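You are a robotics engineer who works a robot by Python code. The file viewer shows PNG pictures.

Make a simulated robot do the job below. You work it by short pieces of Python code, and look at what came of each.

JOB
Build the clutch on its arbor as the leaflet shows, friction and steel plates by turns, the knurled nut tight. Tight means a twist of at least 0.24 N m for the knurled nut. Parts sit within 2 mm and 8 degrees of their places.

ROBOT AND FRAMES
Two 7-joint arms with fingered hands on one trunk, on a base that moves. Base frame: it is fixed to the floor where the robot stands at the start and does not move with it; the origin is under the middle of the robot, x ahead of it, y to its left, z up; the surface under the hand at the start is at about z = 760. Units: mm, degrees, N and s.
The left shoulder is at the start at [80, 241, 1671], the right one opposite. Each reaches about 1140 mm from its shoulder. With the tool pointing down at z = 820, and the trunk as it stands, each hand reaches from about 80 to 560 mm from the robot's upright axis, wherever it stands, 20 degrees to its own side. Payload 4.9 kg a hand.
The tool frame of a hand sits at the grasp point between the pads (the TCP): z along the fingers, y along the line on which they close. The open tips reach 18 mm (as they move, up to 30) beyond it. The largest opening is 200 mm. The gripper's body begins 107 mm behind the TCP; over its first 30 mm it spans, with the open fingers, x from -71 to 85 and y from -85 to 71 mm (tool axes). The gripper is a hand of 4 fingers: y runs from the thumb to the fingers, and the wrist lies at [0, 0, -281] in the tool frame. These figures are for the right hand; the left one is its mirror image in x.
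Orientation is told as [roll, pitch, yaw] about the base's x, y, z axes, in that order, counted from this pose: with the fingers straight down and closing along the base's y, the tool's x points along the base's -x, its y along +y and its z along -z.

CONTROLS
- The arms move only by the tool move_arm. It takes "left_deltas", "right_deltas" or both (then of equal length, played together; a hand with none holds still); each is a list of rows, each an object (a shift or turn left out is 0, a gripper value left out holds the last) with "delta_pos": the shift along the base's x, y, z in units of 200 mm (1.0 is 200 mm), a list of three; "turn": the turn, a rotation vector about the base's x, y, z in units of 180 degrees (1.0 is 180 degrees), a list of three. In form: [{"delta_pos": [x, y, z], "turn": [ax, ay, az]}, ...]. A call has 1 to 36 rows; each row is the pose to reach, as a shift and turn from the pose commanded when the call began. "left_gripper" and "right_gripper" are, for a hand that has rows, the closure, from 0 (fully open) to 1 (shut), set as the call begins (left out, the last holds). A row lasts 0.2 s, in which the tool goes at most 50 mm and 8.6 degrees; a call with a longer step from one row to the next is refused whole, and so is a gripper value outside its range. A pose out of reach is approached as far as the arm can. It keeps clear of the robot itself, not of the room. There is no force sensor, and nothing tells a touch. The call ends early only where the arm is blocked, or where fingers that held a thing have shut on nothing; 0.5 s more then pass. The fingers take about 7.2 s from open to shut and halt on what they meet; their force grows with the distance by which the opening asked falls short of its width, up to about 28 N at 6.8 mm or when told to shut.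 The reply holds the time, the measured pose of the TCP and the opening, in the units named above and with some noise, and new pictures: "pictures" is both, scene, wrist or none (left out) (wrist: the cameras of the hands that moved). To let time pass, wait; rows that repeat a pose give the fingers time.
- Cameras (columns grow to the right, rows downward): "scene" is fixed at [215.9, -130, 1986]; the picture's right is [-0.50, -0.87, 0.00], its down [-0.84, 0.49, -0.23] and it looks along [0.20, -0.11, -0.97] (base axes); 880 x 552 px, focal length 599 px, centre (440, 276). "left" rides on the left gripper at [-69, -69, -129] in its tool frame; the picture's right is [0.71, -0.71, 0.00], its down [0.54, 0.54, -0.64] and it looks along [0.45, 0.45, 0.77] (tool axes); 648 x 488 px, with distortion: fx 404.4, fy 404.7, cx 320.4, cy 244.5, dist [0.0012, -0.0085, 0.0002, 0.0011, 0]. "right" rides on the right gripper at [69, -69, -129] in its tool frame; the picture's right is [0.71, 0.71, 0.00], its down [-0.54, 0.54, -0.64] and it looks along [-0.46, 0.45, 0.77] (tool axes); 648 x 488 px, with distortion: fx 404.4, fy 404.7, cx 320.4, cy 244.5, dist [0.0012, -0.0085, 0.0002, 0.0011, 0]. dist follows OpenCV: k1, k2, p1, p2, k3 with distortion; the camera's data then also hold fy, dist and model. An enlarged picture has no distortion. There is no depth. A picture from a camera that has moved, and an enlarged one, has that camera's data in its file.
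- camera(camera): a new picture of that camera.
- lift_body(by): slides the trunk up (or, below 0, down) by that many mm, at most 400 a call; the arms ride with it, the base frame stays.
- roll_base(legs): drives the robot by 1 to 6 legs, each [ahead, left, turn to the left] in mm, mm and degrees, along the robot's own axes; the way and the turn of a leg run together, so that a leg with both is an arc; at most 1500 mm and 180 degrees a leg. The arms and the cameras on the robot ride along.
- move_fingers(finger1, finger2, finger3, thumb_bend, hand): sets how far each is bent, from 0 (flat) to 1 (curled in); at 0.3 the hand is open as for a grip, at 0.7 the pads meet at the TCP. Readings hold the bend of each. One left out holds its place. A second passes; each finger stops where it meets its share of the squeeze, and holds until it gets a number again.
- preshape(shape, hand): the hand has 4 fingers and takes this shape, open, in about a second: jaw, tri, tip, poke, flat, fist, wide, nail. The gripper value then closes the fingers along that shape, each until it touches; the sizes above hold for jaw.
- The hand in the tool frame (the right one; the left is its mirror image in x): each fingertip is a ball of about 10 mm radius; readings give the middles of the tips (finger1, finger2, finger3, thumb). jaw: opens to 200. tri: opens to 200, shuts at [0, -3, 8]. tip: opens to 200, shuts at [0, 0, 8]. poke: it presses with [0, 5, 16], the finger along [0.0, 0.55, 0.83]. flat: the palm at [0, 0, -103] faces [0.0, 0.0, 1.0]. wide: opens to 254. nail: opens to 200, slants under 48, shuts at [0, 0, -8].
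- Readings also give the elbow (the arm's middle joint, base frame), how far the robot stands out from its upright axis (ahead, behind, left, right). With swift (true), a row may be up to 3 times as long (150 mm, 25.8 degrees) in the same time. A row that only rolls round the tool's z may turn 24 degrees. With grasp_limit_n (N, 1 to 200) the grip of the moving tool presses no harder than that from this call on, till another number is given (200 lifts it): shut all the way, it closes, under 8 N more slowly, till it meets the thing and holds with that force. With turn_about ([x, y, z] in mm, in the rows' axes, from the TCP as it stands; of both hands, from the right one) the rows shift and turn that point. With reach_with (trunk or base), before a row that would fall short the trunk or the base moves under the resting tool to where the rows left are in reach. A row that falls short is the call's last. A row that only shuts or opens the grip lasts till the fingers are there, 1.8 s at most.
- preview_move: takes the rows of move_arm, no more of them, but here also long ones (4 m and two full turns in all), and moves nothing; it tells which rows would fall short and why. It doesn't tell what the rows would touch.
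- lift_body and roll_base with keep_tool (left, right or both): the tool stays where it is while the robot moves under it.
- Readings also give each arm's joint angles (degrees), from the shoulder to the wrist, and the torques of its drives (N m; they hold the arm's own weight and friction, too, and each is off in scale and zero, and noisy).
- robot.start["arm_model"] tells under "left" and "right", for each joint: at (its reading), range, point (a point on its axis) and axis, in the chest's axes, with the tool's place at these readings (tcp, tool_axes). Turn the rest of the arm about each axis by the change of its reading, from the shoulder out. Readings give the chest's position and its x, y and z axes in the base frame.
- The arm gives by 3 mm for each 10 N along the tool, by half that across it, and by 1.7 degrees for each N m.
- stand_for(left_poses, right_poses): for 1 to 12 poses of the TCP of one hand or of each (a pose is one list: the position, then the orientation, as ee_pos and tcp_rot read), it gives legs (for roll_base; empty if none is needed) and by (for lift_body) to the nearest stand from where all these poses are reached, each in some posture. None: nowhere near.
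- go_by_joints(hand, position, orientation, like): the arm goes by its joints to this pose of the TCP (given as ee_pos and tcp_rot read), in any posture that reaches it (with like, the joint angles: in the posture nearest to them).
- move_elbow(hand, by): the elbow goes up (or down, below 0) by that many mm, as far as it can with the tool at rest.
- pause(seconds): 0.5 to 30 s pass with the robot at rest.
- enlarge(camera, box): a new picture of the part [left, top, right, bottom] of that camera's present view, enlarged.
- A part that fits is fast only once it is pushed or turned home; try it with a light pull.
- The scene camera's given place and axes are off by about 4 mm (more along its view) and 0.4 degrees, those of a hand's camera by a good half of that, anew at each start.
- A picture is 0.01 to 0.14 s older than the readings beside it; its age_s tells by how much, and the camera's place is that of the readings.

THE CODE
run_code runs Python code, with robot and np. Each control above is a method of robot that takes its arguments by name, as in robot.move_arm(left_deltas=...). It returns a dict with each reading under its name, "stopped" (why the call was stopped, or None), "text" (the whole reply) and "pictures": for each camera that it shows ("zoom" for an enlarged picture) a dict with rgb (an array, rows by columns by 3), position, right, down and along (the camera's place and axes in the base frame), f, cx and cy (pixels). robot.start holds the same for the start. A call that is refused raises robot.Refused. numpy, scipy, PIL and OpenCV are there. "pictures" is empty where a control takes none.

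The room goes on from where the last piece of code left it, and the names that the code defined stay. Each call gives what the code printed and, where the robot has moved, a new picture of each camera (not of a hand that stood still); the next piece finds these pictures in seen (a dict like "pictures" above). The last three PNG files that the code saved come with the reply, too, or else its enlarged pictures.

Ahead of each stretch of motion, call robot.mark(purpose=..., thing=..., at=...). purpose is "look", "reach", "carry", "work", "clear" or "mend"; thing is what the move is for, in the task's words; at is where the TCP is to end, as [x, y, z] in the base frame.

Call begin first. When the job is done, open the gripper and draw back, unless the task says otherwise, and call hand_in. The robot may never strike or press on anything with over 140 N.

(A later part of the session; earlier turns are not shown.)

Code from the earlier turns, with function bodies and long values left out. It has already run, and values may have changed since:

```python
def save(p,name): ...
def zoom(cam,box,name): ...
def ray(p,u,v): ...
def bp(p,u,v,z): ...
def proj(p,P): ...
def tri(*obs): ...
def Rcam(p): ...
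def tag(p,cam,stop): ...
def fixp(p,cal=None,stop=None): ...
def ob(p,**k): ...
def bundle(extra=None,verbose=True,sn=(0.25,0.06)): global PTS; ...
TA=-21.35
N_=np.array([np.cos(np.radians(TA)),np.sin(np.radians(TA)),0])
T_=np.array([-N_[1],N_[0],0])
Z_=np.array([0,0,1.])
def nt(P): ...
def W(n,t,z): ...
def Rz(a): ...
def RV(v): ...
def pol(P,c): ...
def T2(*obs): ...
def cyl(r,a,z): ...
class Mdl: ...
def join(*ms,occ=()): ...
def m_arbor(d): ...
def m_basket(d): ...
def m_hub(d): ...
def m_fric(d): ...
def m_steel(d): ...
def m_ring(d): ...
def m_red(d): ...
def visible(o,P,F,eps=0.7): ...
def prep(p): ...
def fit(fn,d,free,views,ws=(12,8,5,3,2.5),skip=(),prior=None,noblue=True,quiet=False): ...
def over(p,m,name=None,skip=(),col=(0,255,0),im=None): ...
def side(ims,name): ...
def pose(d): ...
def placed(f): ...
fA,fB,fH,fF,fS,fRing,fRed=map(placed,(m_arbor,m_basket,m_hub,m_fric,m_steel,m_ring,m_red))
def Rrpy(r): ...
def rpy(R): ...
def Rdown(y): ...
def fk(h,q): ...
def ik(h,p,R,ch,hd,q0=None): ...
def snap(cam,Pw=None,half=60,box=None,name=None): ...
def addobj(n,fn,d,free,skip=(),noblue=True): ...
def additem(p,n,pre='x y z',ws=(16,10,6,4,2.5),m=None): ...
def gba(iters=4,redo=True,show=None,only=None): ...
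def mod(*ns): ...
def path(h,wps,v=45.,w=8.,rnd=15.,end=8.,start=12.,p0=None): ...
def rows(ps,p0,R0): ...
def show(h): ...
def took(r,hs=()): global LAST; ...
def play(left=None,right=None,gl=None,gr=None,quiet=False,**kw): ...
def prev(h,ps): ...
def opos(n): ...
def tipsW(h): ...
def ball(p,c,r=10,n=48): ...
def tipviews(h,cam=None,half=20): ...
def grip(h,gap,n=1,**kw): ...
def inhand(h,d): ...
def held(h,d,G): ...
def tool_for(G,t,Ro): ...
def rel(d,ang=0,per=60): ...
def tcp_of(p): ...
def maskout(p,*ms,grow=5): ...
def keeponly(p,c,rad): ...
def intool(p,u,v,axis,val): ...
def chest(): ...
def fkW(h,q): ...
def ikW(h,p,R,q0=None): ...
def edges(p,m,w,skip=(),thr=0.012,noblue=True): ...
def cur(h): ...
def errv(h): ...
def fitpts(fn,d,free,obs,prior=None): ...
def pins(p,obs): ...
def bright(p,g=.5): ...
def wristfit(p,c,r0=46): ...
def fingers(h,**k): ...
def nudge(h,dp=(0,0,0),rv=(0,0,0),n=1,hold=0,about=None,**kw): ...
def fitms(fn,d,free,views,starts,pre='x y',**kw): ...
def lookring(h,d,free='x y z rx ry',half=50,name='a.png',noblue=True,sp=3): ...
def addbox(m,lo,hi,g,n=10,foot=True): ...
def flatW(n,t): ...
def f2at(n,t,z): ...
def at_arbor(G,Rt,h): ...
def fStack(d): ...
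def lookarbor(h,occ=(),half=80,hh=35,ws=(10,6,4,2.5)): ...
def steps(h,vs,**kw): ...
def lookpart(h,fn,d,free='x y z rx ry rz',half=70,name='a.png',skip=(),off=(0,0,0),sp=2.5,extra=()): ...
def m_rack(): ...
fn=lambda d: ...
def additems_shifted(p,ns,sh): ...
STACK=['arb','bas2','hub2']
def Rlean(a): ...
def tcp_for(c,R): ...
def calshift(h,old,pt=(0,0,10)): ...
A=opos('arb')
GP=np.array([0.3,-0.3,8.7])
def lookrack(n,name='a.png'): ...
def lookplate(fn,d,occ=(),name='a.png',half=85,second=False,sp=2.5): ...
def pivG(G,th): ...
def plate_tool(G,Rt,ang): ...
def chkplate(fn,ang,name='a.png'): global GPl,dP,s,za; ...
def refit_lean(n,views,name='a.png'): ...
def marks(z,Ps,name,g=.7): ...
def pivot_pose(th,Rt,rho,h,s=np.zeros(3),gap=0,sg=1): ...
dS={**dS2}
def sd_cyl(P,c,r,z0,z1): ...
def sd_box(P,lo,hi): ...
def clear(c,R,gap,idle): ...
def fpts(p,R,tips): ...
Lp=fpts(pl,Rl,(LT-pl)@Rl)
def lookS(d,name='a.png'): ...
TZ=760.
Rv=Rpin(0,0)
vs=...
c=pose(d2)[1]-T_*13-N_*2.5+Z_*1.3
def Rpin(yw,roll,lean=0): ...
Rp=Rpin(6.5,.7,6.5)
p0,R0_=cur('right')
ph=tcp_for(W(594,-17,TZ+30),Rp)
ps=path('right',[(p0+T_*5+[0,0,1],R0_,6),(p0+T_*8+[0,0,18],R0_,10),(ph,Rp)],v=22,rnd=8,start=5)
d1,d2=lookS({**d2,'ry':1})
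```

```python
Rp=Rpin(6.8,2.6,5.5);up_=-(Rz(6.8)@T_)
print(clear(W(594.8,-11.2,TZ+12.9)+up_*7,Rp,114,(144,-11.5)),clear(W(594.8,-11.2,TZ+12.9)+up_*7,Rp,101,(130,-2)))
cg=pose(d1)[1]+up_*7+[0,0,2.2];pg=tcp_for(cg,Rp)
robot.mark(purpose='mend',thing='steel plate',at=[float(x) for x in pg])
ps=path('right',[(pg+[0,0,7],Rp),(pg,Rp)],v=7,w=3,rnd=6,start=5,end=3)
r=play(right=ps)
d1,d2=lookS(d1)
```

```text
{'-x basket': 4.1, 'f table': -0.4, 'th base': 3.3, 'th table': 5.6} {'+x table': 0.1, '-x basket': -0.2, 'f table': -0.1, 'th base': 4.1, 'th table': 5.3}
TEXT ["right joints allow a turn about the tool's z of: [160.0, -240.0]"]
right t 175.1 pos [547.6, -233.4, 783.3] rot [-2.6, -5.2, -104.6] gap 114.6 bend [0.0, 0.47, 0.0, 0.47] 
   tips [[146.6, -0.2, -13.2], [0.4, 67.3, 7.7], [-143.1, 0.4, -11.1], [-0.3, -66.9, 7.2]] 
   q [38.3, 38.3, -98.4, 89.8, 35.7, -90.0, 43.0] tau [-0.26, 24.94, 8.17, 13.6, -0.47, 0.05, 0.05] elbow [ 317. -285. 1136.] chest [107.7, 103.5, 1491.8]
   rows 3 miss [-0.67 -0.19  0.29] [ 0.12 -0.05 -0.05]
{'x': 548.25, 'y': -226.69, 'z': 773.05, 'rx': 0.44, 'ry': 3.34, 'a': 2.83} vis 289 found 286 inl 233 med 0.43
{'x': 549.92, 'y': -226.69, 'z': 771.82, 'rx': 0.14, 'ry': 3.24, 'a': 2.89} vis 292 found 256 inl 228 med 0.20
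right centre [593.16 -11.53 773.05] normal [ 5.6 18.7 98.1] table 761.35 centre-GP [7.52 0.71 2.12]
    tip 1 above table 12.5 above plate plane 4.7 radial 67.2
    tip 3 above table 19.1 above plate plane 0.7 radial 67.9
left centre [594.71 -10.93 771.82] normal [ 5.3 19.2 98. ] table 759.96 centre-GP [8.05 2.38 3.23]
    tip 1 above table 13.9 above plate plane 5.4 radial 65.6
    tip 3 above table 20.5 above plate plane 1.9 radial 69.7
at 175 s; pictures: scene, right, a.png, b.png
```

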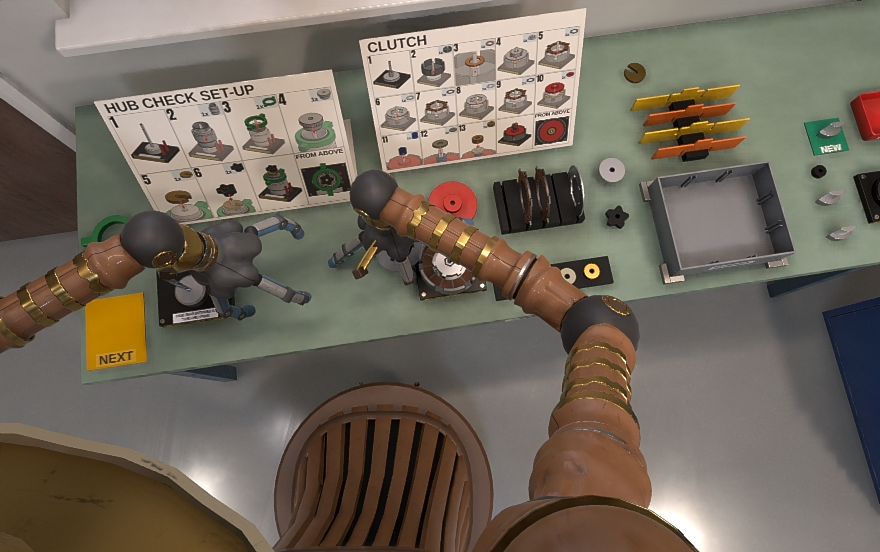

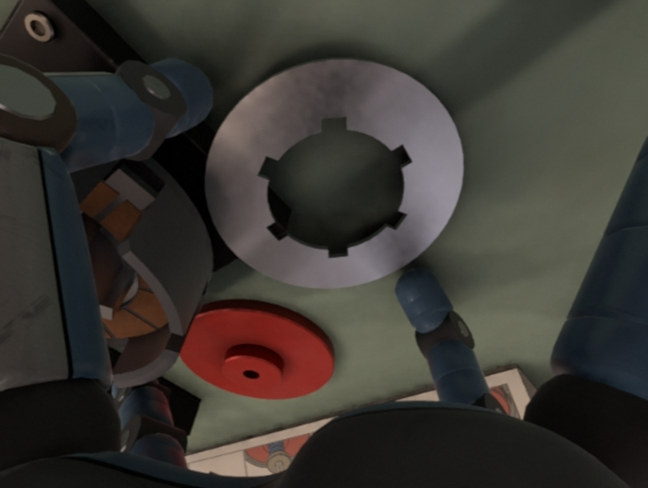

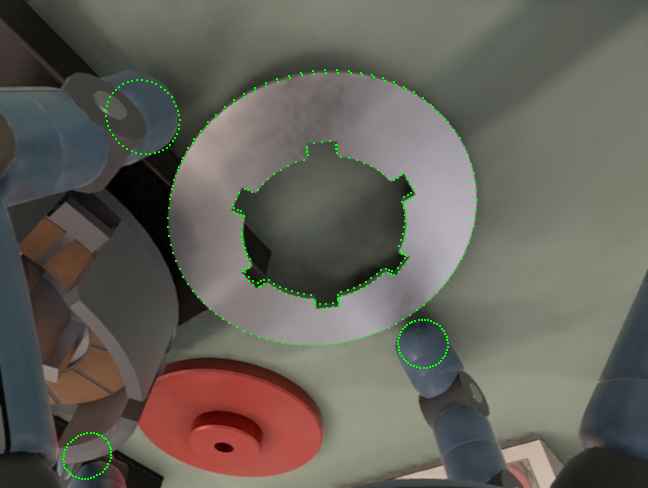

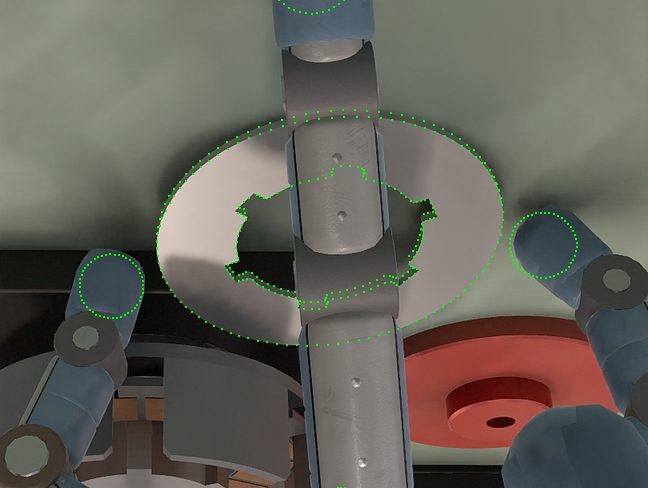

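```python
yh=Rz(6.8)@N_;ax=Rz(6.8)@T_
seq=[(1,0,0),(2.4,0,0),(3.2,-.7,-.15),(4,-1.9,-.45),(4.6,-2.9,-.7)]
rs=[dict(delta_pos=[float(x)/200 for x in yh*a+Z_*b+ax*.5],turn=[float(x)/180 for x in ax*c]) for a,b,c in seq]
took(robot.move_arm(right_deltas=rs,right_gripper=1-108.5/200),['right'])
d1,d2=lookS({**d1,'ry':2})
zl=snap('left',tipsW('right')[1],22);bright(zl,.6).save('c.png')
```

```text
TEXT ["right joints allow a turn about the tool's z of: [150.0, -240.0]"]
right t 176.5 pos [552.2, -234.3, 781.7] rot [-1.8, -5.5, -104.6] gap 107.1 bend [0.0, 0.49, 0.0, 0.48] 
   tips [[144.7, -0.3, -13.4], [-0.1, 62.2, 7.4], [-145.5, 0.3, -13.4], [0.7, -63.3, 8.5]] 
   q [37.8, 38.2, -98.2, 89.1, 35.1, -89.2, 43.0] tau [0.87, 24.16, 6.84, 12.92, -0.65, 0.25, 0.02] elbow [ 320. -282. 1135.] chest [107.4, 103.8, 1491.8]
{'x': 548.87, 'y': -227.35, 'z': 771.21, 'rx': 0.16, 'ry': 2.54, 'a': 3.03} vis 286 found 282 inl 232 med 0.45
{'x': 551.66, 'y': -226.52, 'z': 771.68, 'rx': -0.17, 'ry': 2.55, 'a': 3.21} vis 291 found 249 inl 218 med 0.22
right centre [593.98 -11.93 771.21] normal [ 4.2 18.7 98.1] table 759.73 centre-GP [ 6.97 -2.97 -0.14]
    tip 1 above table 11.2 above plate plane 2.5 radial 65.8
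    tip 3 above table 14.1 above plate plane -2.3 radial 60.3
left centre [596.27 -10.14 771.68] normal [ 4.  19.2 98.1] table 759.94 centre-GP [ 8.43 -0.5  -0.83]
    tip 1 above table 11.0 above plate plane 1.5 radial 63.6
    tip 3 above table 13.9 above plate plane -3.2 radial 62.9
at 176 s; pictures: scene, right, a.png, b.png, c.png
```

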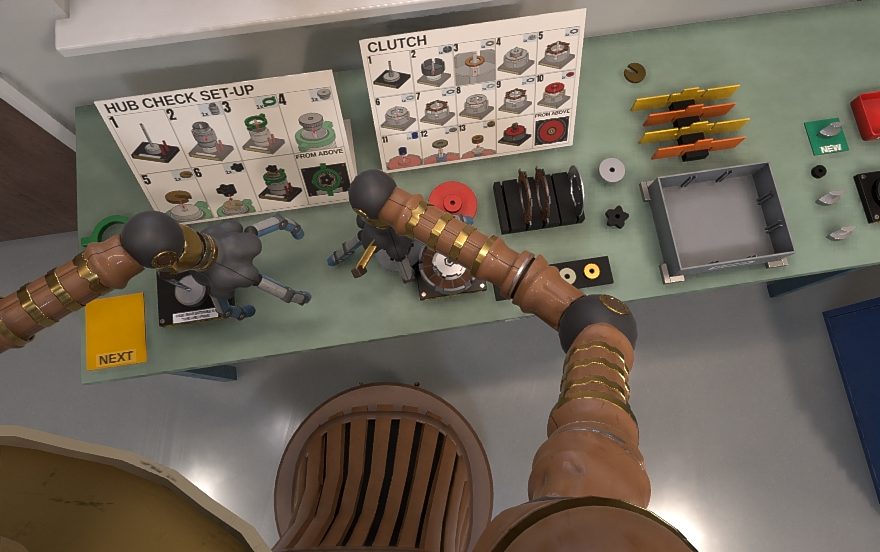

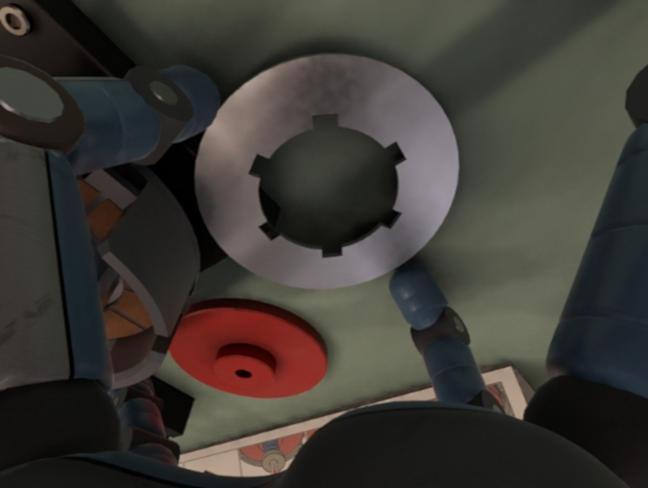

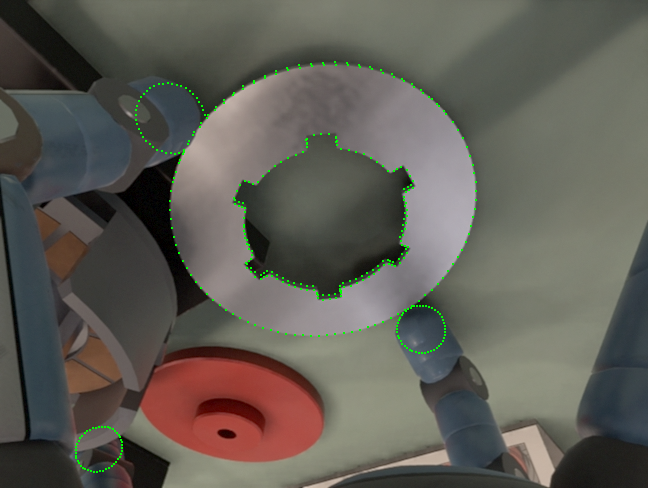

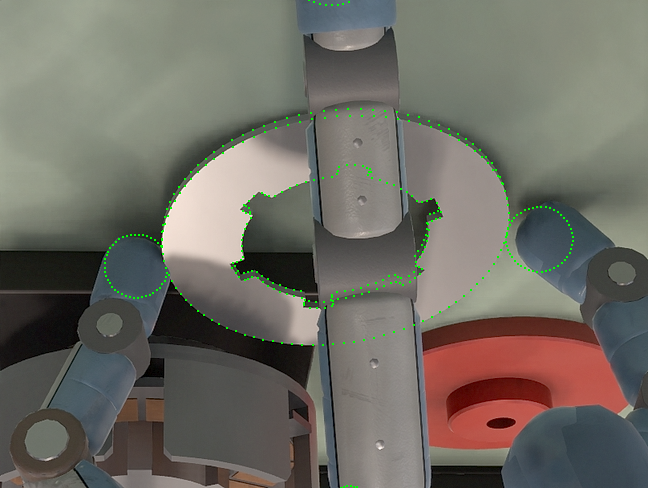

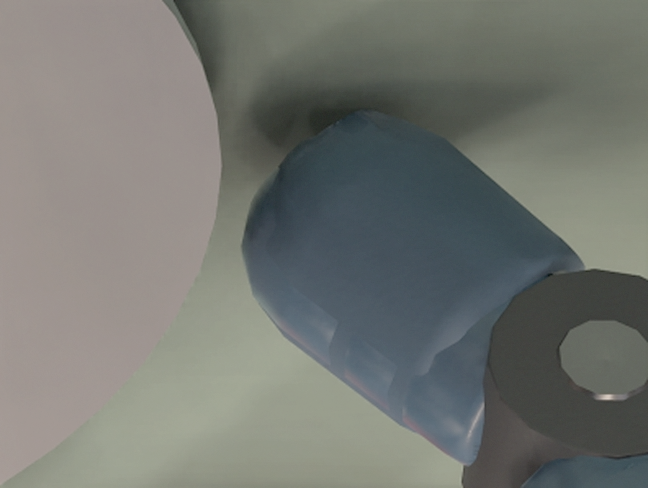

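```python
nudge('right',[0,0,-.8],ax*.65)
d1,d2=lookS(d1)
zl=snap('left',tipsW('right')[1],22);bright(zl,.6).save('c.png')
```

```text
TEXT ["right joints allow a turn about the tool's z of: [150.0, -240.0]"]
right t 177.1 pos [551.9, -234.5, 781.6] rot [-1.7, -5.2, -104.7] gap 107.7 bend [0.0, 0.49, 0.0, 0.48] 
   tips [[144.7, -0.3, -13.4], [-0.1, 62.2, 7.4], [-145.5, 0.3, -13.4], [0.7, -63.3, 8.5]] 
   q [38.0, 38.2, -98.3, 89.3, 35.0, -89.1, 43.0] tau [0.29, 23.32, 6.28, 12.36, -0.46, 0.37, 0.0] elbow [ 316. -284. 1138.] chest [107.2, 103.8, 1491.8]
{'x': 550.14, 'y': -227.67, 'z': 773.81, 'rx': 0.13, 'ry': 2.69, 'a': 3.1} vis 287 found 284 inl 235 med 0.46
{'x': 551.61, 'y': -226.56, 'z': 771.69, 'rx': -0.12, 'ry': 2.72, 'a': 3.11} vis 290 found 253 inl 219 med 0.21
right centre [595.27 -11.76 773.81] normal [ 4.4 18.8 98.1] table 762.23 centre-GP [ 7.18 -2.83 -0.19]
    tip 1 above table 11.5 above plate plane 2.8 radial 65.7
    tip 3 above table 14.0 above plate plane -2.8 radial 60.5
left centre [596.24 -10.19 771.69] normal [ 4.3 19.3 98. ] table 759.91 centre-GP [ 8.83 -1.63  1.75]
    tip 1 above table 13.8 above plate plane 4.5 radial 64.7
    tip 3 above table 16.3 above plate plane -1.0 radial 62.0
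at 177 s; pictures: scene, a.png, b.png, c.png
```

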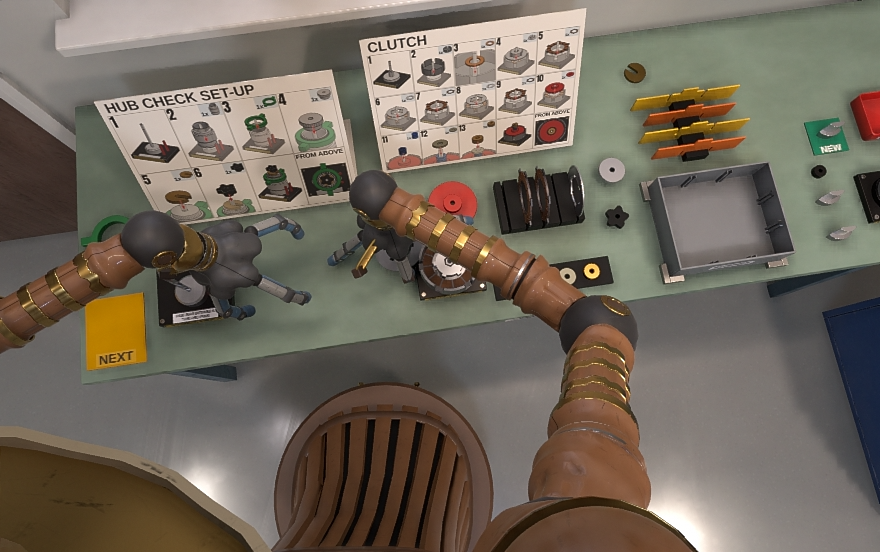

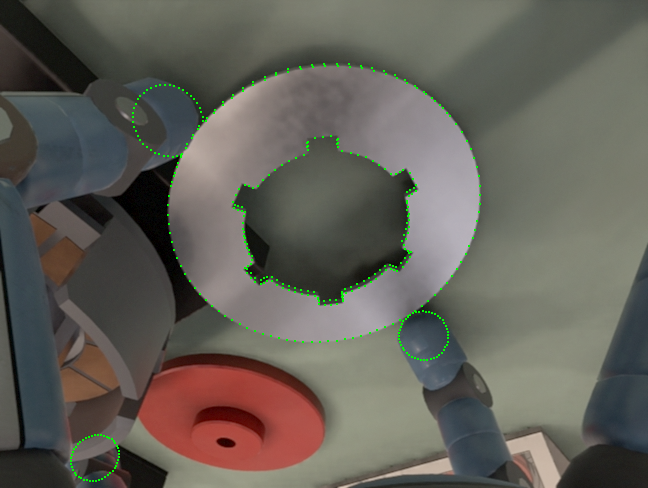

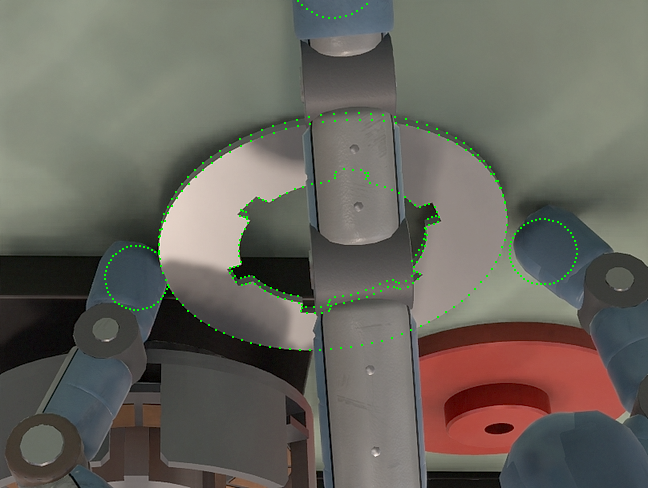

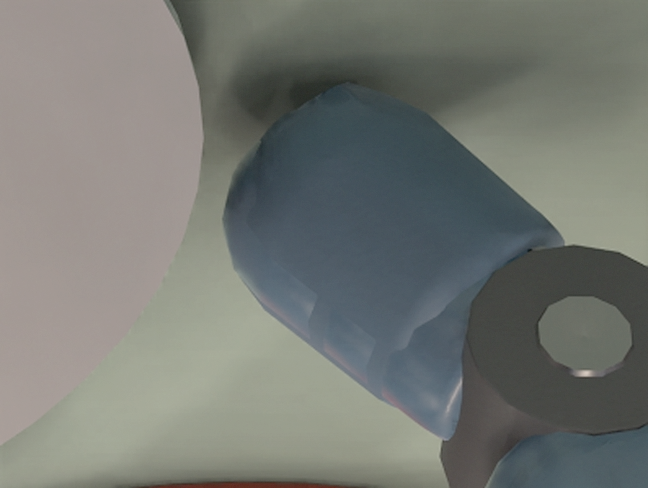

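```python
nudge('right',[0,0,1.7])
d1,d2=lookS(d1)
zl=snap('left',pose(d2)[1]+yh*62-ax*7,22);bright(zl,.6).save('c.png')
```

```text
TEXT ["right joints allow a turn about the tool's z of: [150.0, -240.0]"]
right t 177.7 pos [551.1, -234.1, 781.3] rot [-1.7, -5.2, -104.7] gap 108.0 bend [0.0, 0.48, 0.0, 0.48] 
   tips [[144.7, -0.3, -13.4], [0.6, 64.4, 8.9], [-145.5, 0.3, -13.4], [0.7, -63.3, 8.5]] 
   q [38.2, 38.2, -98.3, 89.5, 35.0, -89.2, 43.0] tau [0.07, 24.75, 6.95, 12.15, -0.39, 0.28, -0.07] elbow [ 316. -285. 1133.] chest [107.2, 103.8, 1491.8]
{'x': 549.45, 'y': -227.79, 'z': 773.11, 'rx': 0.48, 'ry': 3.24, 'a': 3.07} vis 288 found 286 inl 234 med 0.45
{'x': 551.66, 'y': -226.4, 'z': 771.73, 'rx': 0.14, 'ry': 3.16, 'a': 3.01} vis 291 found 254 inl 224 med 0.19
right centre [594.67 -12.13 773.11] normal [ 5.5 18.6 98.1] table 761.49 centre-GP [ 7.21 -2.44  0.81]
    tip 1 above table 10.9 above plate plane 3.1 radial 67.4
    tip 3 above table 15.1 above plate plane -2.4 radial 60.9
left centre [596.22 -10.02 771.73] normal [ 5.1 19.1 98. ] table 759.91 centre-GP [ 9.24 -0.62  1.95]
    tip 1 above table 12.5 above plate plane 3.8 radial 65.8
    tip 3 above table 16.6 above plate plane -1.4 radial 63.0
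at 178 s; pictures: scene, a.png, b.png, c.png
```

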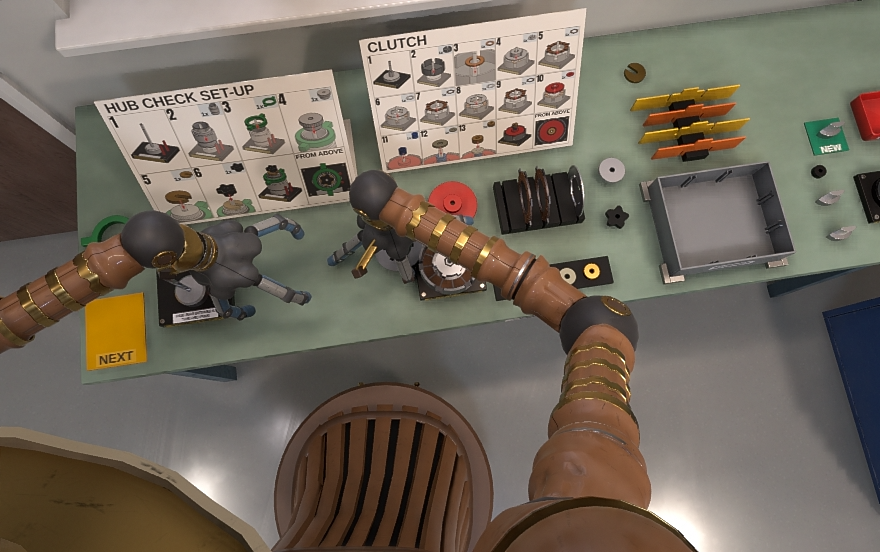

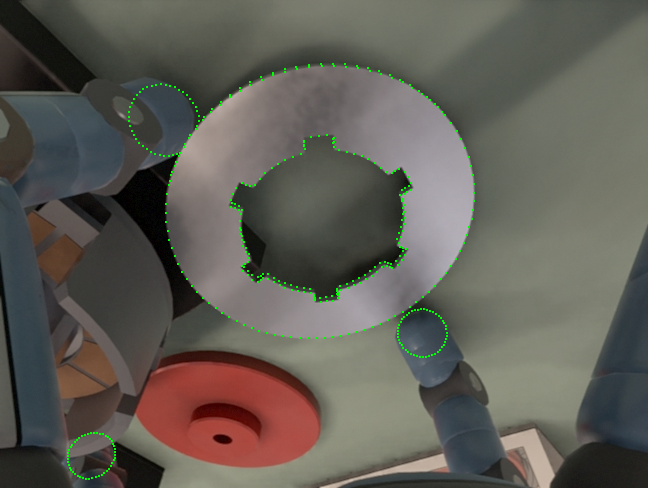

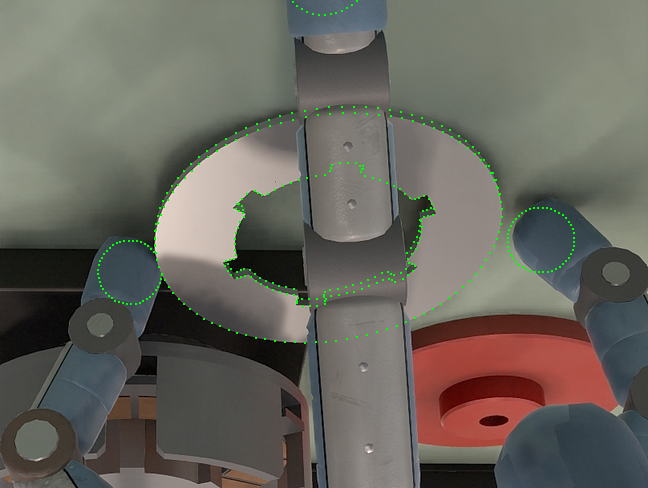

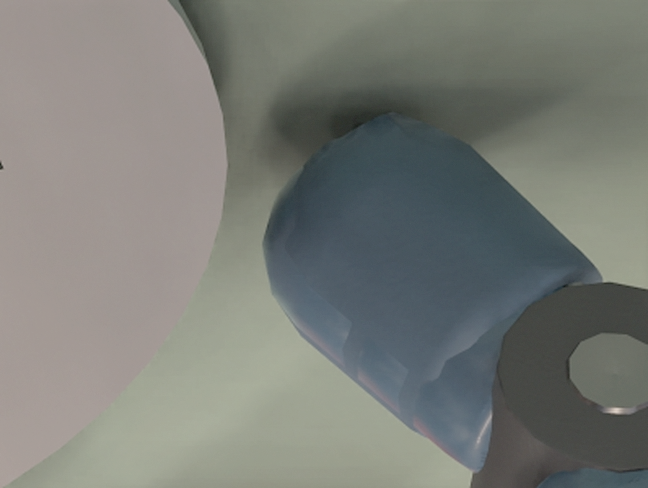

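```python
zs=snap('scene',W(470,-30,760),110);zl=snap('left',W(450,-30,760),80)
def grid(z,name):
    Ps=[W(n_,t_,760) for n_ in (420,430,440,450,460) for t_ in range(-100,61,20)];marks(z,Ps,name,.7)
grid(zs,'a.png');grid(zl,'b.png')
q=fixp(snap('scene'))
for uv in ((359,201),(384,173),(310,207)): print(nt(np.array(bp(q,*uv,760)).ravel()))
```

```text
[713.78  59.79 760.  ]
[769.79  -2.25 760.  ]
[716.17 165.97 760.  ]
at 178 s; pictures: a.png, b.png
```

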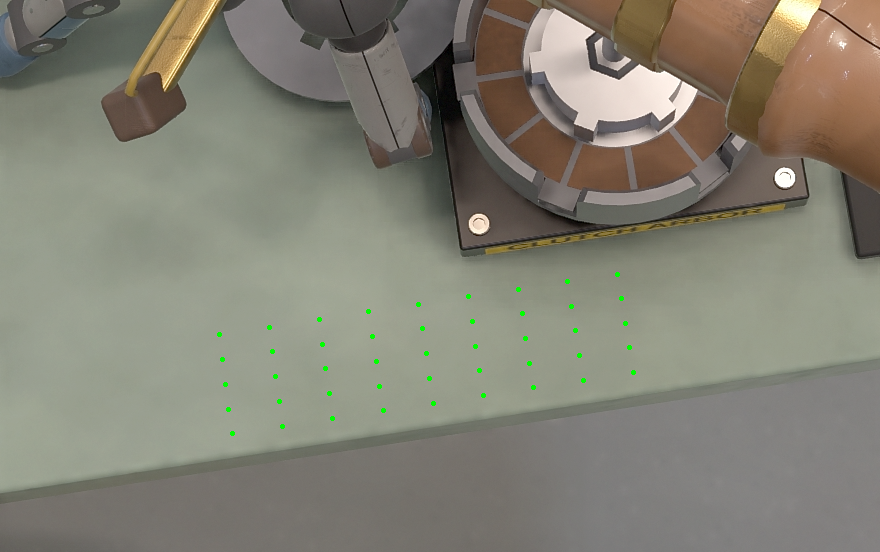

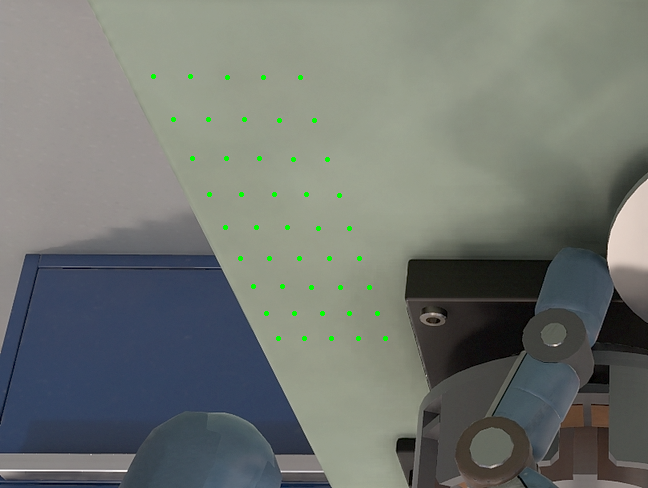

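```python
OFF=N_*-1.5+T_*-1.3+Z_*1.3;Rd=Rpin(50,0,0)
def thumb_at(n_,t_,h_,R=None):
    R=Rd if R is None else R
    return W(n_,t_,TZ+h_)+OFF-R@np.array([.3,-64.3,8.7])
p0,R0_=cur('right')
robot.mark(purpose='mend',thing='steel plate',at=[float(x) for x in thumb_at(444,-3,13)])
ps=path('right',[(p0+[0,0,22]-yh*2,R0_,10),(thumb_at(575,-6,36,Rpin(35,0)),Rpin(35,0)),(thumb_at(591,-3,34),Rd),(thumb_at(591,-2,14),Rd)],v=25,rnd=8,start=6,end=4)
for p,R in ps:
    P=fpts(p,R,[[146,0,-13],[-146,0,-13],[0,64,8],[0,-64,8]])
    print(nt(p+R@[0,-64,8.7]-OFF),'left hand %.0f'%np.linalg.norm(P[:,None]-Lp[None],axis=2).min(),'basket %.0f'%sd_cyl(P,A,62.2,790,828.3).min())
prev('right',ps)
r=play(right=ps)
d1,d2=lookS(d1)
```

```text
[535.47 -25.24 783.47] left hand 111 basket 21
[534.75 -25.27 793.11] left hand 105 basket 21
[541.76 -21.72 797.14] left hand 97 basket 24
[552.22 -16.84 796.95] left hand 91 basket 30
[563.71 -11.55 796.56] left hand 86 basket 38
[575.62  -6.25 795.92] left hand 82 basket 47
[583.78  -4.74 794.91] left hand 84 basket 51
[591.    -2.97 791.88] left hand 86 basket 56
[591.42  -2.22 779.23] left hand 90 basket 57
[591.42  -1.96 774.  ] left hand 91 basket 58
preview 10 every row is in reach
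right fingertips at the last pose, as now bent (base frame): [[535.0, -60.0, 795.0], [661.0, -157.0, 773.0], [675.0, -315.0, 796.0], [548.0, -218.0, 775.0]]
TEXT ["right joints allow a turn about the tool's z of: [190.0, -190.0]"]
right t 180.1 pos [605.6, -187.9, 781.5] rot [-1.0, 0.0, -61.4] gap 108.3 bend [0.0, 0.48, 0.0, 0.48] 
   tips [[145.0, -0.7, -12.1], [0.2, 63.6, 8.1], [-145.5, 0.3, -13.4], [0.7, -63.3, 8.5]] 
   q [26.6, 46.1, -99.2, 83.0, 46.4, -79.3, 6.1] tau [0.5, 31.12, 8.89, 12.35, -0.4, 0.24, 0.01] elbow [ 385. -264. 1175.] chest [108.2, 103.6, 1491.1]
   rows 10 miss [-0.19  0.14 -0.9 ] [-0.49  0.83 -0.16]
{'x': 549.55, 'y': -228.34, 'z': 772.21, 'rx': 0.39, 'ry': 2.9, 'a': 3.03} vis 218 found 189 inl 160 med 0.37
{'x': 551.64, 'y': -226.07, 'z': 771.95, 'rx': 0.2, 'ry': 3.16, 'a': 2.99} vis 271 found 196 inl 177 med 0.20
right centre [594.96 -12.6  772.21] normal [ 4.9 18.5 98.1] table 760.72 centre-GP [-10.56 -67.29   3.34]
    tip 1 above table 13.2 above plate plane 25.3 radial 129.2
    tip 3 above table 15.0 above plate plane 5.0 radial 11.2
left centre [596.09  -9.73 771.95] normal [ 5.2 19.  98. ] table 760.18 centre-GP [ -9.57 -64.37   3.54]
    tip 1 above table 13.8 above plate plane 25.6 radial 126.1
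    tip 3 above table 15.5 above plate plane 4.7 radial 9.6
at 180 s; pictures: scene, right, a.png, b.png
```

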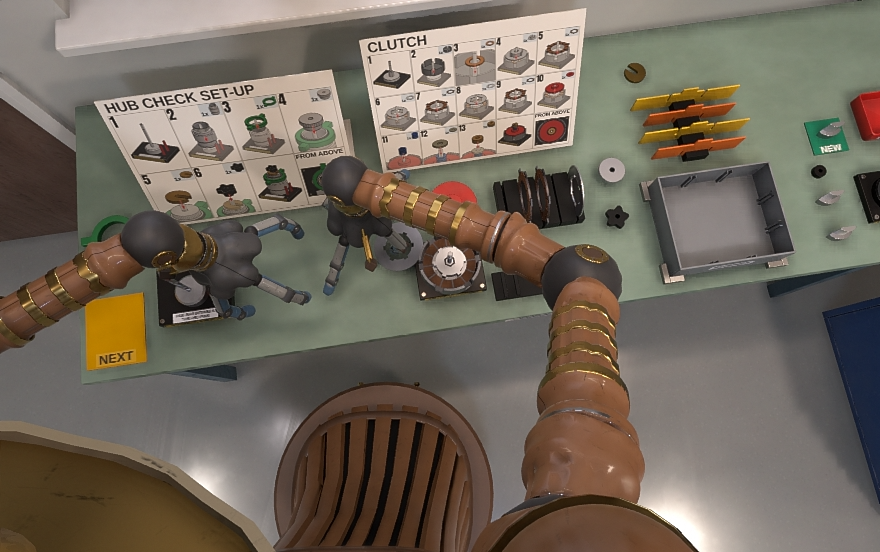

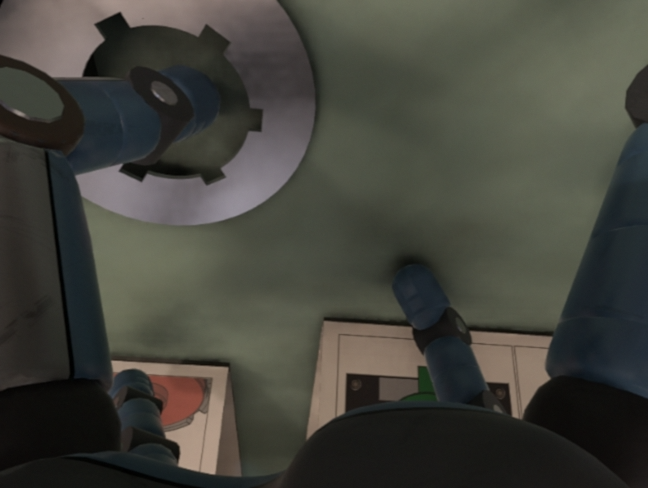

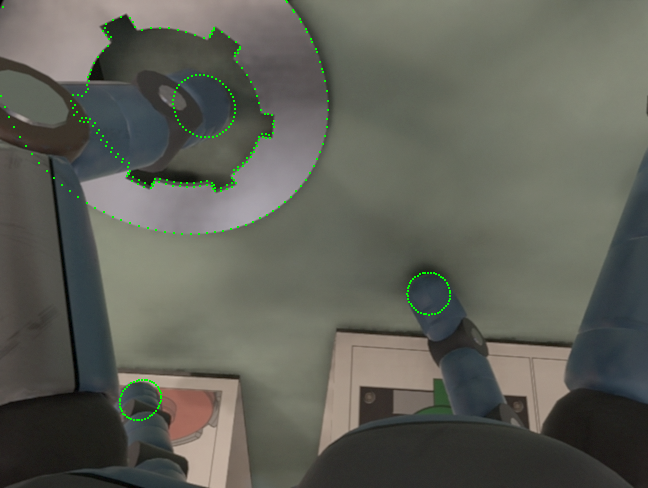

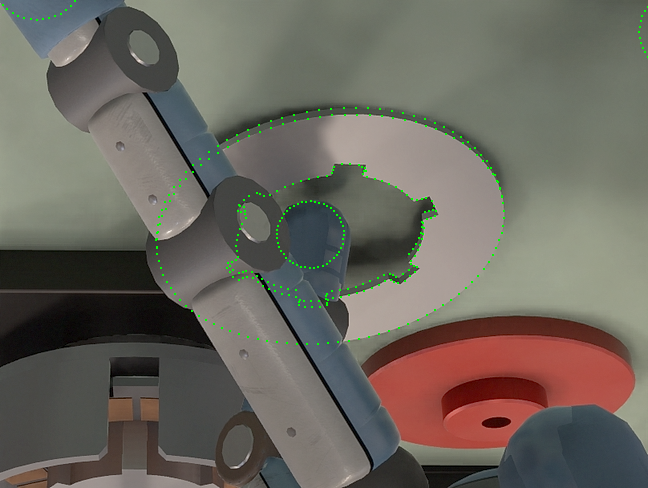

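```python
ax=Rz(50)@T_
seq=[(-.5,4,-.7),(-1.5,9,-.7),(-2.8,13.5,-.7),(-4,17,-.7),(-4,17,-.7),(-9,6,-.5),(-15,-1.5,-.2),(-21,-1.5,0),(-30,-1.5,0),(-41,-1.5,0),(-52,-1.5,0),(-63,-1.5,0),(-72,-1.5,0),(-77,-1.5,0)]
rs=[dict(delta_pos=[float(x)/200 for x in N_*a+T_*b+Z_*c],turn=[float(x)/180 for x in ax*-1.8]) for a,b,c in seq]
took(robot.move_arm(right_deltas=rs),['right'])
def guess(d,n_,t_,h_,nn=(0,.18)):
    c=W(n_,t_,TZ+h_)+OFF;Ro=pose(d)[0];yaw=np.degrees(np.arctan2(Ro[1,0],Ro[0,0]));nz=N_*nn[0]+T_*nn[1]
    return {**d,'x':c[0],'y':c[1],'z':c[2],'rx':0,'ry':0,'rz':0,'a':yaw,'R0':RV(np.degrees(np.cross(Z_,nz)))}
def findS(d):
    zr=snap('right',pose(d)[1],90);zr['_occ']=[mod(*STACK)]
    return fitms(fS,d,'x y z rx ry a',[zr],[{'a':a,'x':x,'y':y} for a in (-24,-12,0,12,24) for x,y in ((0,0),(2,5),(-2,-5))])
d1,d2=lookS(findS(guess(d1,532,-1,10.7)))
```

```text
TEXT ["right joints allow a turn about the tool's z of: [200.0, -220.0]"]
right t 183.3 pos [534.4, -159.9, 782.0] rot [1.1, -0.2, -61.4] gap 108.2 bend [0.0, 0.48, 0.0, 0.48] 
   tips [[145.0, -0.7, -12.1], [0.2, 63.6, 8.1], [-145.5, 0.3, -13.4], [0.7, -63.3, 8.5]] 
   q [38.1, 43.0, -109.1, 96.3, 39.9, -80.7, 11.8] tau [-0.49, 24.17, 8.54, 13.14, -0.18, 0.08, -0.04] elbow [ 330. -301. 1154.] chest [107.6, 103.6, 1491.6]
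{'x': 495.25, 'y': -193.77, 'z': 771.94, 'rx': 0.41, 'ry': -0.61, 'a': 18.63} vis 245 found 221 inl 180 med 0.37
{'x': 495.3, 'y': -193.75, 'z': 771.97, 'rx': 0.37, 'ry': -0.54, 'a': 18.73} vis 246 found 223 inl 190 med 0.37
{'x': 495.89, 'y': -191.77, 'z': 770.36, 'rx': 0.25, 'ry': -0.1, 'a': 18.74} vis 262 found 256 inl 243 med 0.20
right centre [531.85  -0.14 771.97] normal [-0.6 17.  98.5] table 761.64 centre-GP [-10.66 -49.01   2.39]
    tip 1 above table 15.4 above plate plane 20.4 radial 111.6
    tip 3 above table 12.6 above plate plane 1.7 radial 17.9
left centre [531.68   1.93 770.36] normal [-0.  17.4 98.5] table 759.79 centre-GP [ -9.2  -47.57   4.02]
    tip 1 above table 17.3 above plate plane 22.5 radial 109.7
    tip 3 above table 14.4 above plate plane 2.8 radial 18.4
at 183 s; pictures: scene, right, a.png, b.png
```

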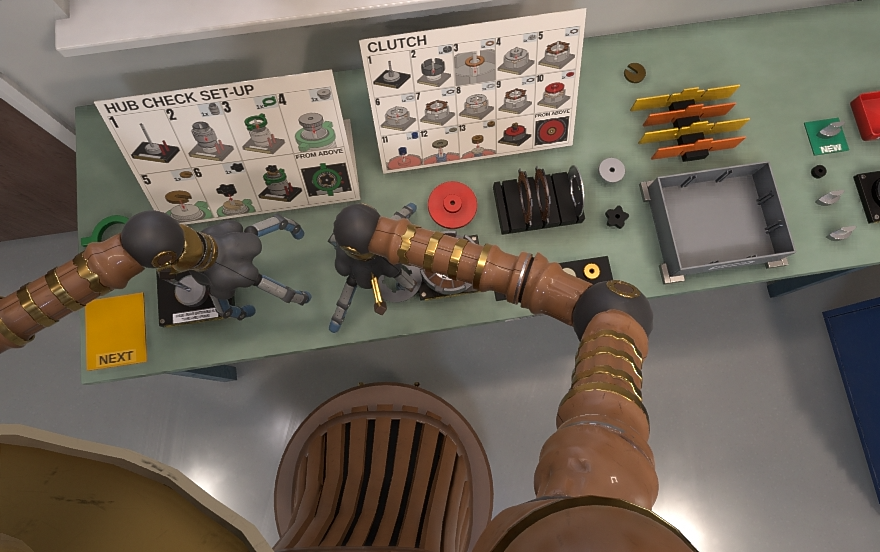

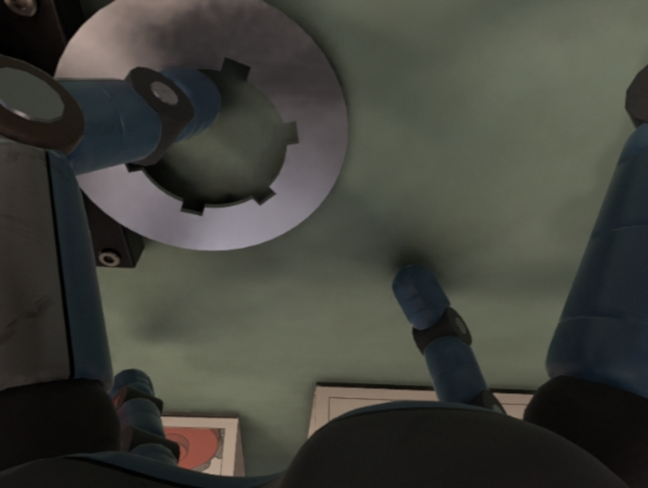

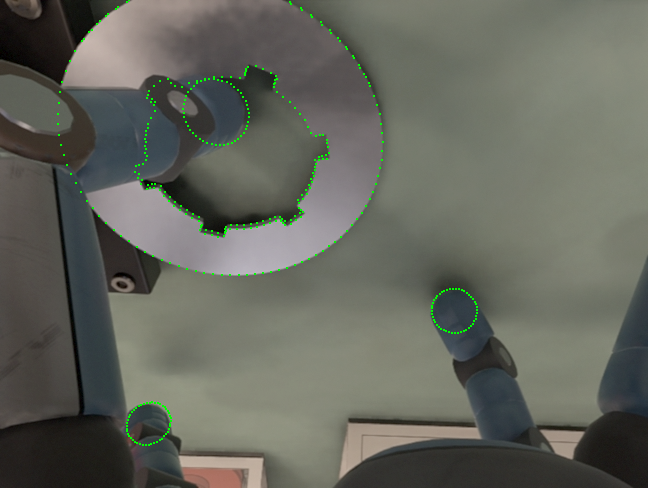

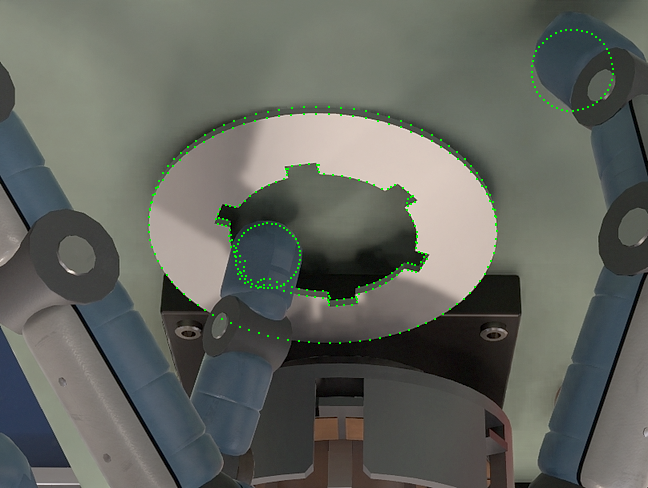

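```python
seq=[(-5,-.8),(-13,-2),(-23,-3.2),(-34,-3.8),(-45,-3.8),(-54,-3.8),(-61,-3.8),(-65.5,-3.8),(-68,-3.8)]
steps('right',[N_*a+T_*b for a,b in seq])
d1,d2=lookS(findS(guess(d1,464,-2,10.7,(-.04,.17))))
```

```text
TEXT ["right joints allow a turn about the tool's z of: [190.0, -230.0]"]
right t 185.7 pos [467.5, -140.1, 782.5] rot [1.2, -0.2, -61.4] gap 108.9 bend [0.0, 0.48, 0.0, 0.48] 
   tips [[145.0, -0.7, -12.1], [0.2, 63.6, 8.1], [-145.5, 0.3, -13.4], [0.7, -63.3, 8.5]] 
   q [45.7, 42.4, -118.7, 105.0, 35.9, -81.9, 17.2] tau [0.32, 20.05, 7.25, 14.84, -0.18, 0.11, 0.04] elbow [ 300. -327. 1145.] chest [107.2, 104.1, 1493.0]
{'x': 429.64, 'y': -170.35, 'z': 772.92, 'rx': 0.45, 'ry': 2.5, 'a': 18.72} vis 246 found 221 inl 191 med 0.36
{'x': 429.6, 'y': -170.36, 'z': 772.87, 'rx': 0.49, 'ry': 2.47, 'a': 18.77} vis 248 found 232 inl 197 med 0.37
{'x': 431.12, 'y': -169.13, 'z': 770.92, 'rx': 0.26, 'ry': 2.83, 'a': 18.66} vis 253 found 248 inl 237 med 0.20
right centre [462.14  -2.27 772.87] normal [ 0.3 17.7 98.4] table 762.17 centre-GP [-10.49 -48.89   1.68]
    tip 1 above table 15.4 above plate plane 21.2 radial 111.3
    tip 3 above table 12.3 above plate plane 0.8 radial 17.9
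left centre [463.11  -0.57 770.92] normal [ 0.7 18.3 98.3] table 759.90 centre-GP [-10.14 -47.01   3.67]
    tip 1 above table 17.6 above plate plane 23.6 radial 108.9
    tip 3 above table 14.5 above plate plane 2.3 radial 19.4
at 186 s; pictures: scene, right, a.png, b.png
```

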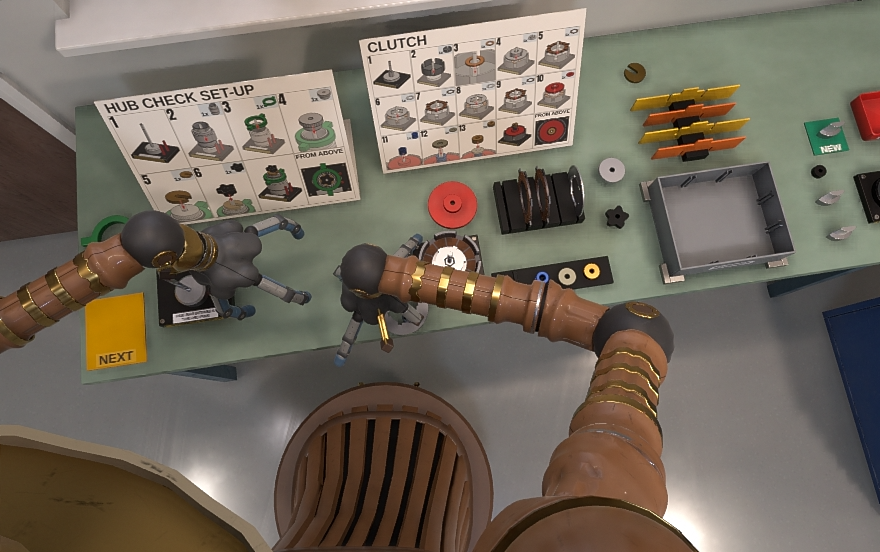

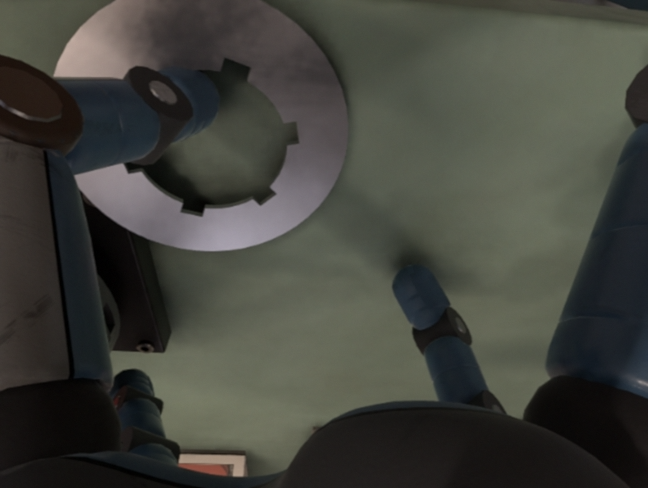

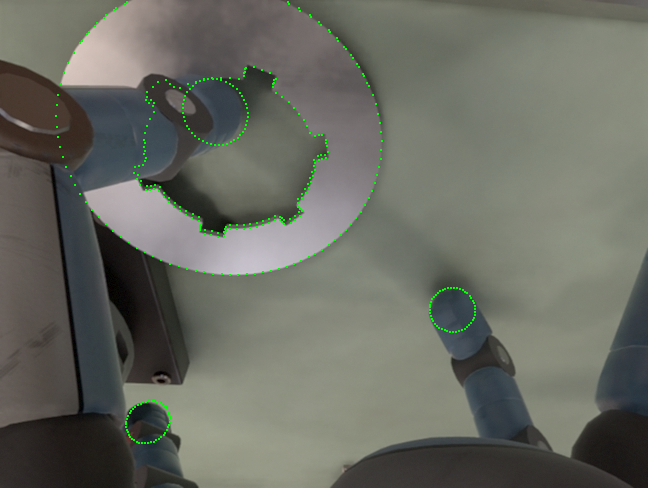

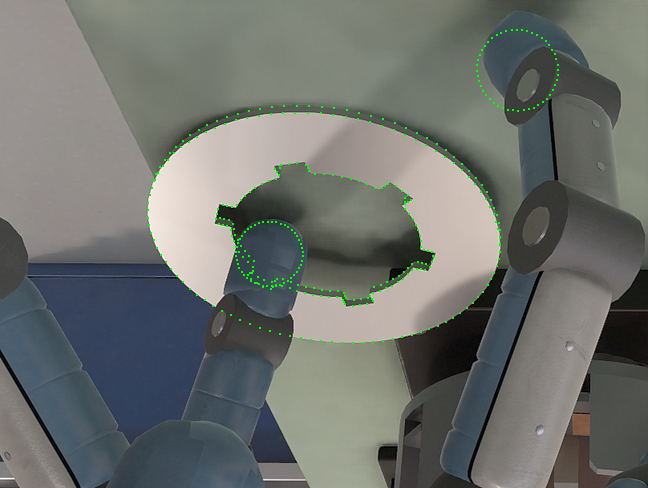

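```python
def audit(ps,tips=((146,0,-13),(-146,0,-13),(0,68,8),(0,-68,8))):
    for p,R in ps:
        P=fpts(p,R,tips)
        print(nt(p+R@GP),'yaw %.0f'%(np.degrees(np.arctan2(R[1,1],R[0,1]))-TA),'left %.0f'%np.linalg.norm(P[:,None]-Lp[None],axis=2).min(),'cam %.0f'%np.linalg.norm(p+R@[69,-69,-129]-Lp,axis=1).min(),'basket %.0f'%sd_cyl(P,A,62.2,790,828.3).min(),'rod %.0f'%sd_cyl(P,A,5,790,881).min(),'low %.0f'%(P[:,2].min()-TZ))
p0,R0_=cur('right');Rp=Rpin(-6,-3.5,0)
inw=N_*.97+T_*.25
ps=[(p0+inw*k,R0_) for k in (1,3,6)]
ps+=path('right',[(p0+inw*9+[0,0,28],R0_,14),(tcp_for(W(462,42,TZ+72),Rpin(40,0)),Rpin(40,0)),(tcp_for(W(450,37,TZ+72),Rpin(22,-1)),Rpin(22,-1)),(tcp_for(W(461,2,TZ+58),Rp),Rp),(tcp_for(W(462,-3,TZ+34),Rp),Rp)],v=28,rnd=12,p0=ps[-1],start=8)
audit(ps);prev('right',ps)
```

```text
[486.42  42.16 775.56] yaw 50 left 93 cam 168 basket 22 rod 79 low 15
[488.36  42.66 775.56] yaw 50 left 93 cam 167 basket 23 rod 81 low 15
[491.27  43.41 775.56] yaw 50 left 94 cam 164 basket 26 rod 83 low 15
[492.32  43.69 785.67] yaw 50 left 92 cam 164 basket 27 rod 84 low 25
[493.06  43.99 798.88] yaw 50 left 92 cam 164 basket 27 rod 84 low 38
[479.87  43.2  816.21] yaw 46 left 90 cam 169 basket 12 rod 65 low 56
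[461.79  41.64 831.3 ] yaw 39 left 91 cam 176 basket 25 rod 36 low 72
[456.12  39.56 832.  ] yaw 31 left 93 cam 173 basket 26 rod 19 low 72
[451.33  37.23 831.89] yaw 24 left 86 cam 169 basket 25 rod 24 low 72
[452.32  29.62 829.04] yaw 16 left 78 cam 161 basket 23 rod 38 low 68
[455.29  20.2  825.27] yaw 9 left 70 cam 153 basket 19 rod 56 low 63
[458.25  10.78 821.5 ] yaw 1 left 66 cam 144 basket 24 rod 73 low 59
[460.81   2.42 815.91] yaw -5 left 70 cam 136 basket 35 rod 84 low 53
[461.68  -1.42 801.57] yaw -6 left 82 cam 134 basket 32 rod 84 low 38
[462.  -3. 794.] yaw -6 left 88 cam 134 basket 31 rod 84 low 31
preview 15 every row is in reach
right fingertips at the last pose, as now bent (base frame): [[495.0, -44.0, 813.0], [486.0, -202.0, 797.0], [361.0, -302.0, 814.0], [373.0, -144.0, 789.0]]
at 186 s; pictures: scene
```

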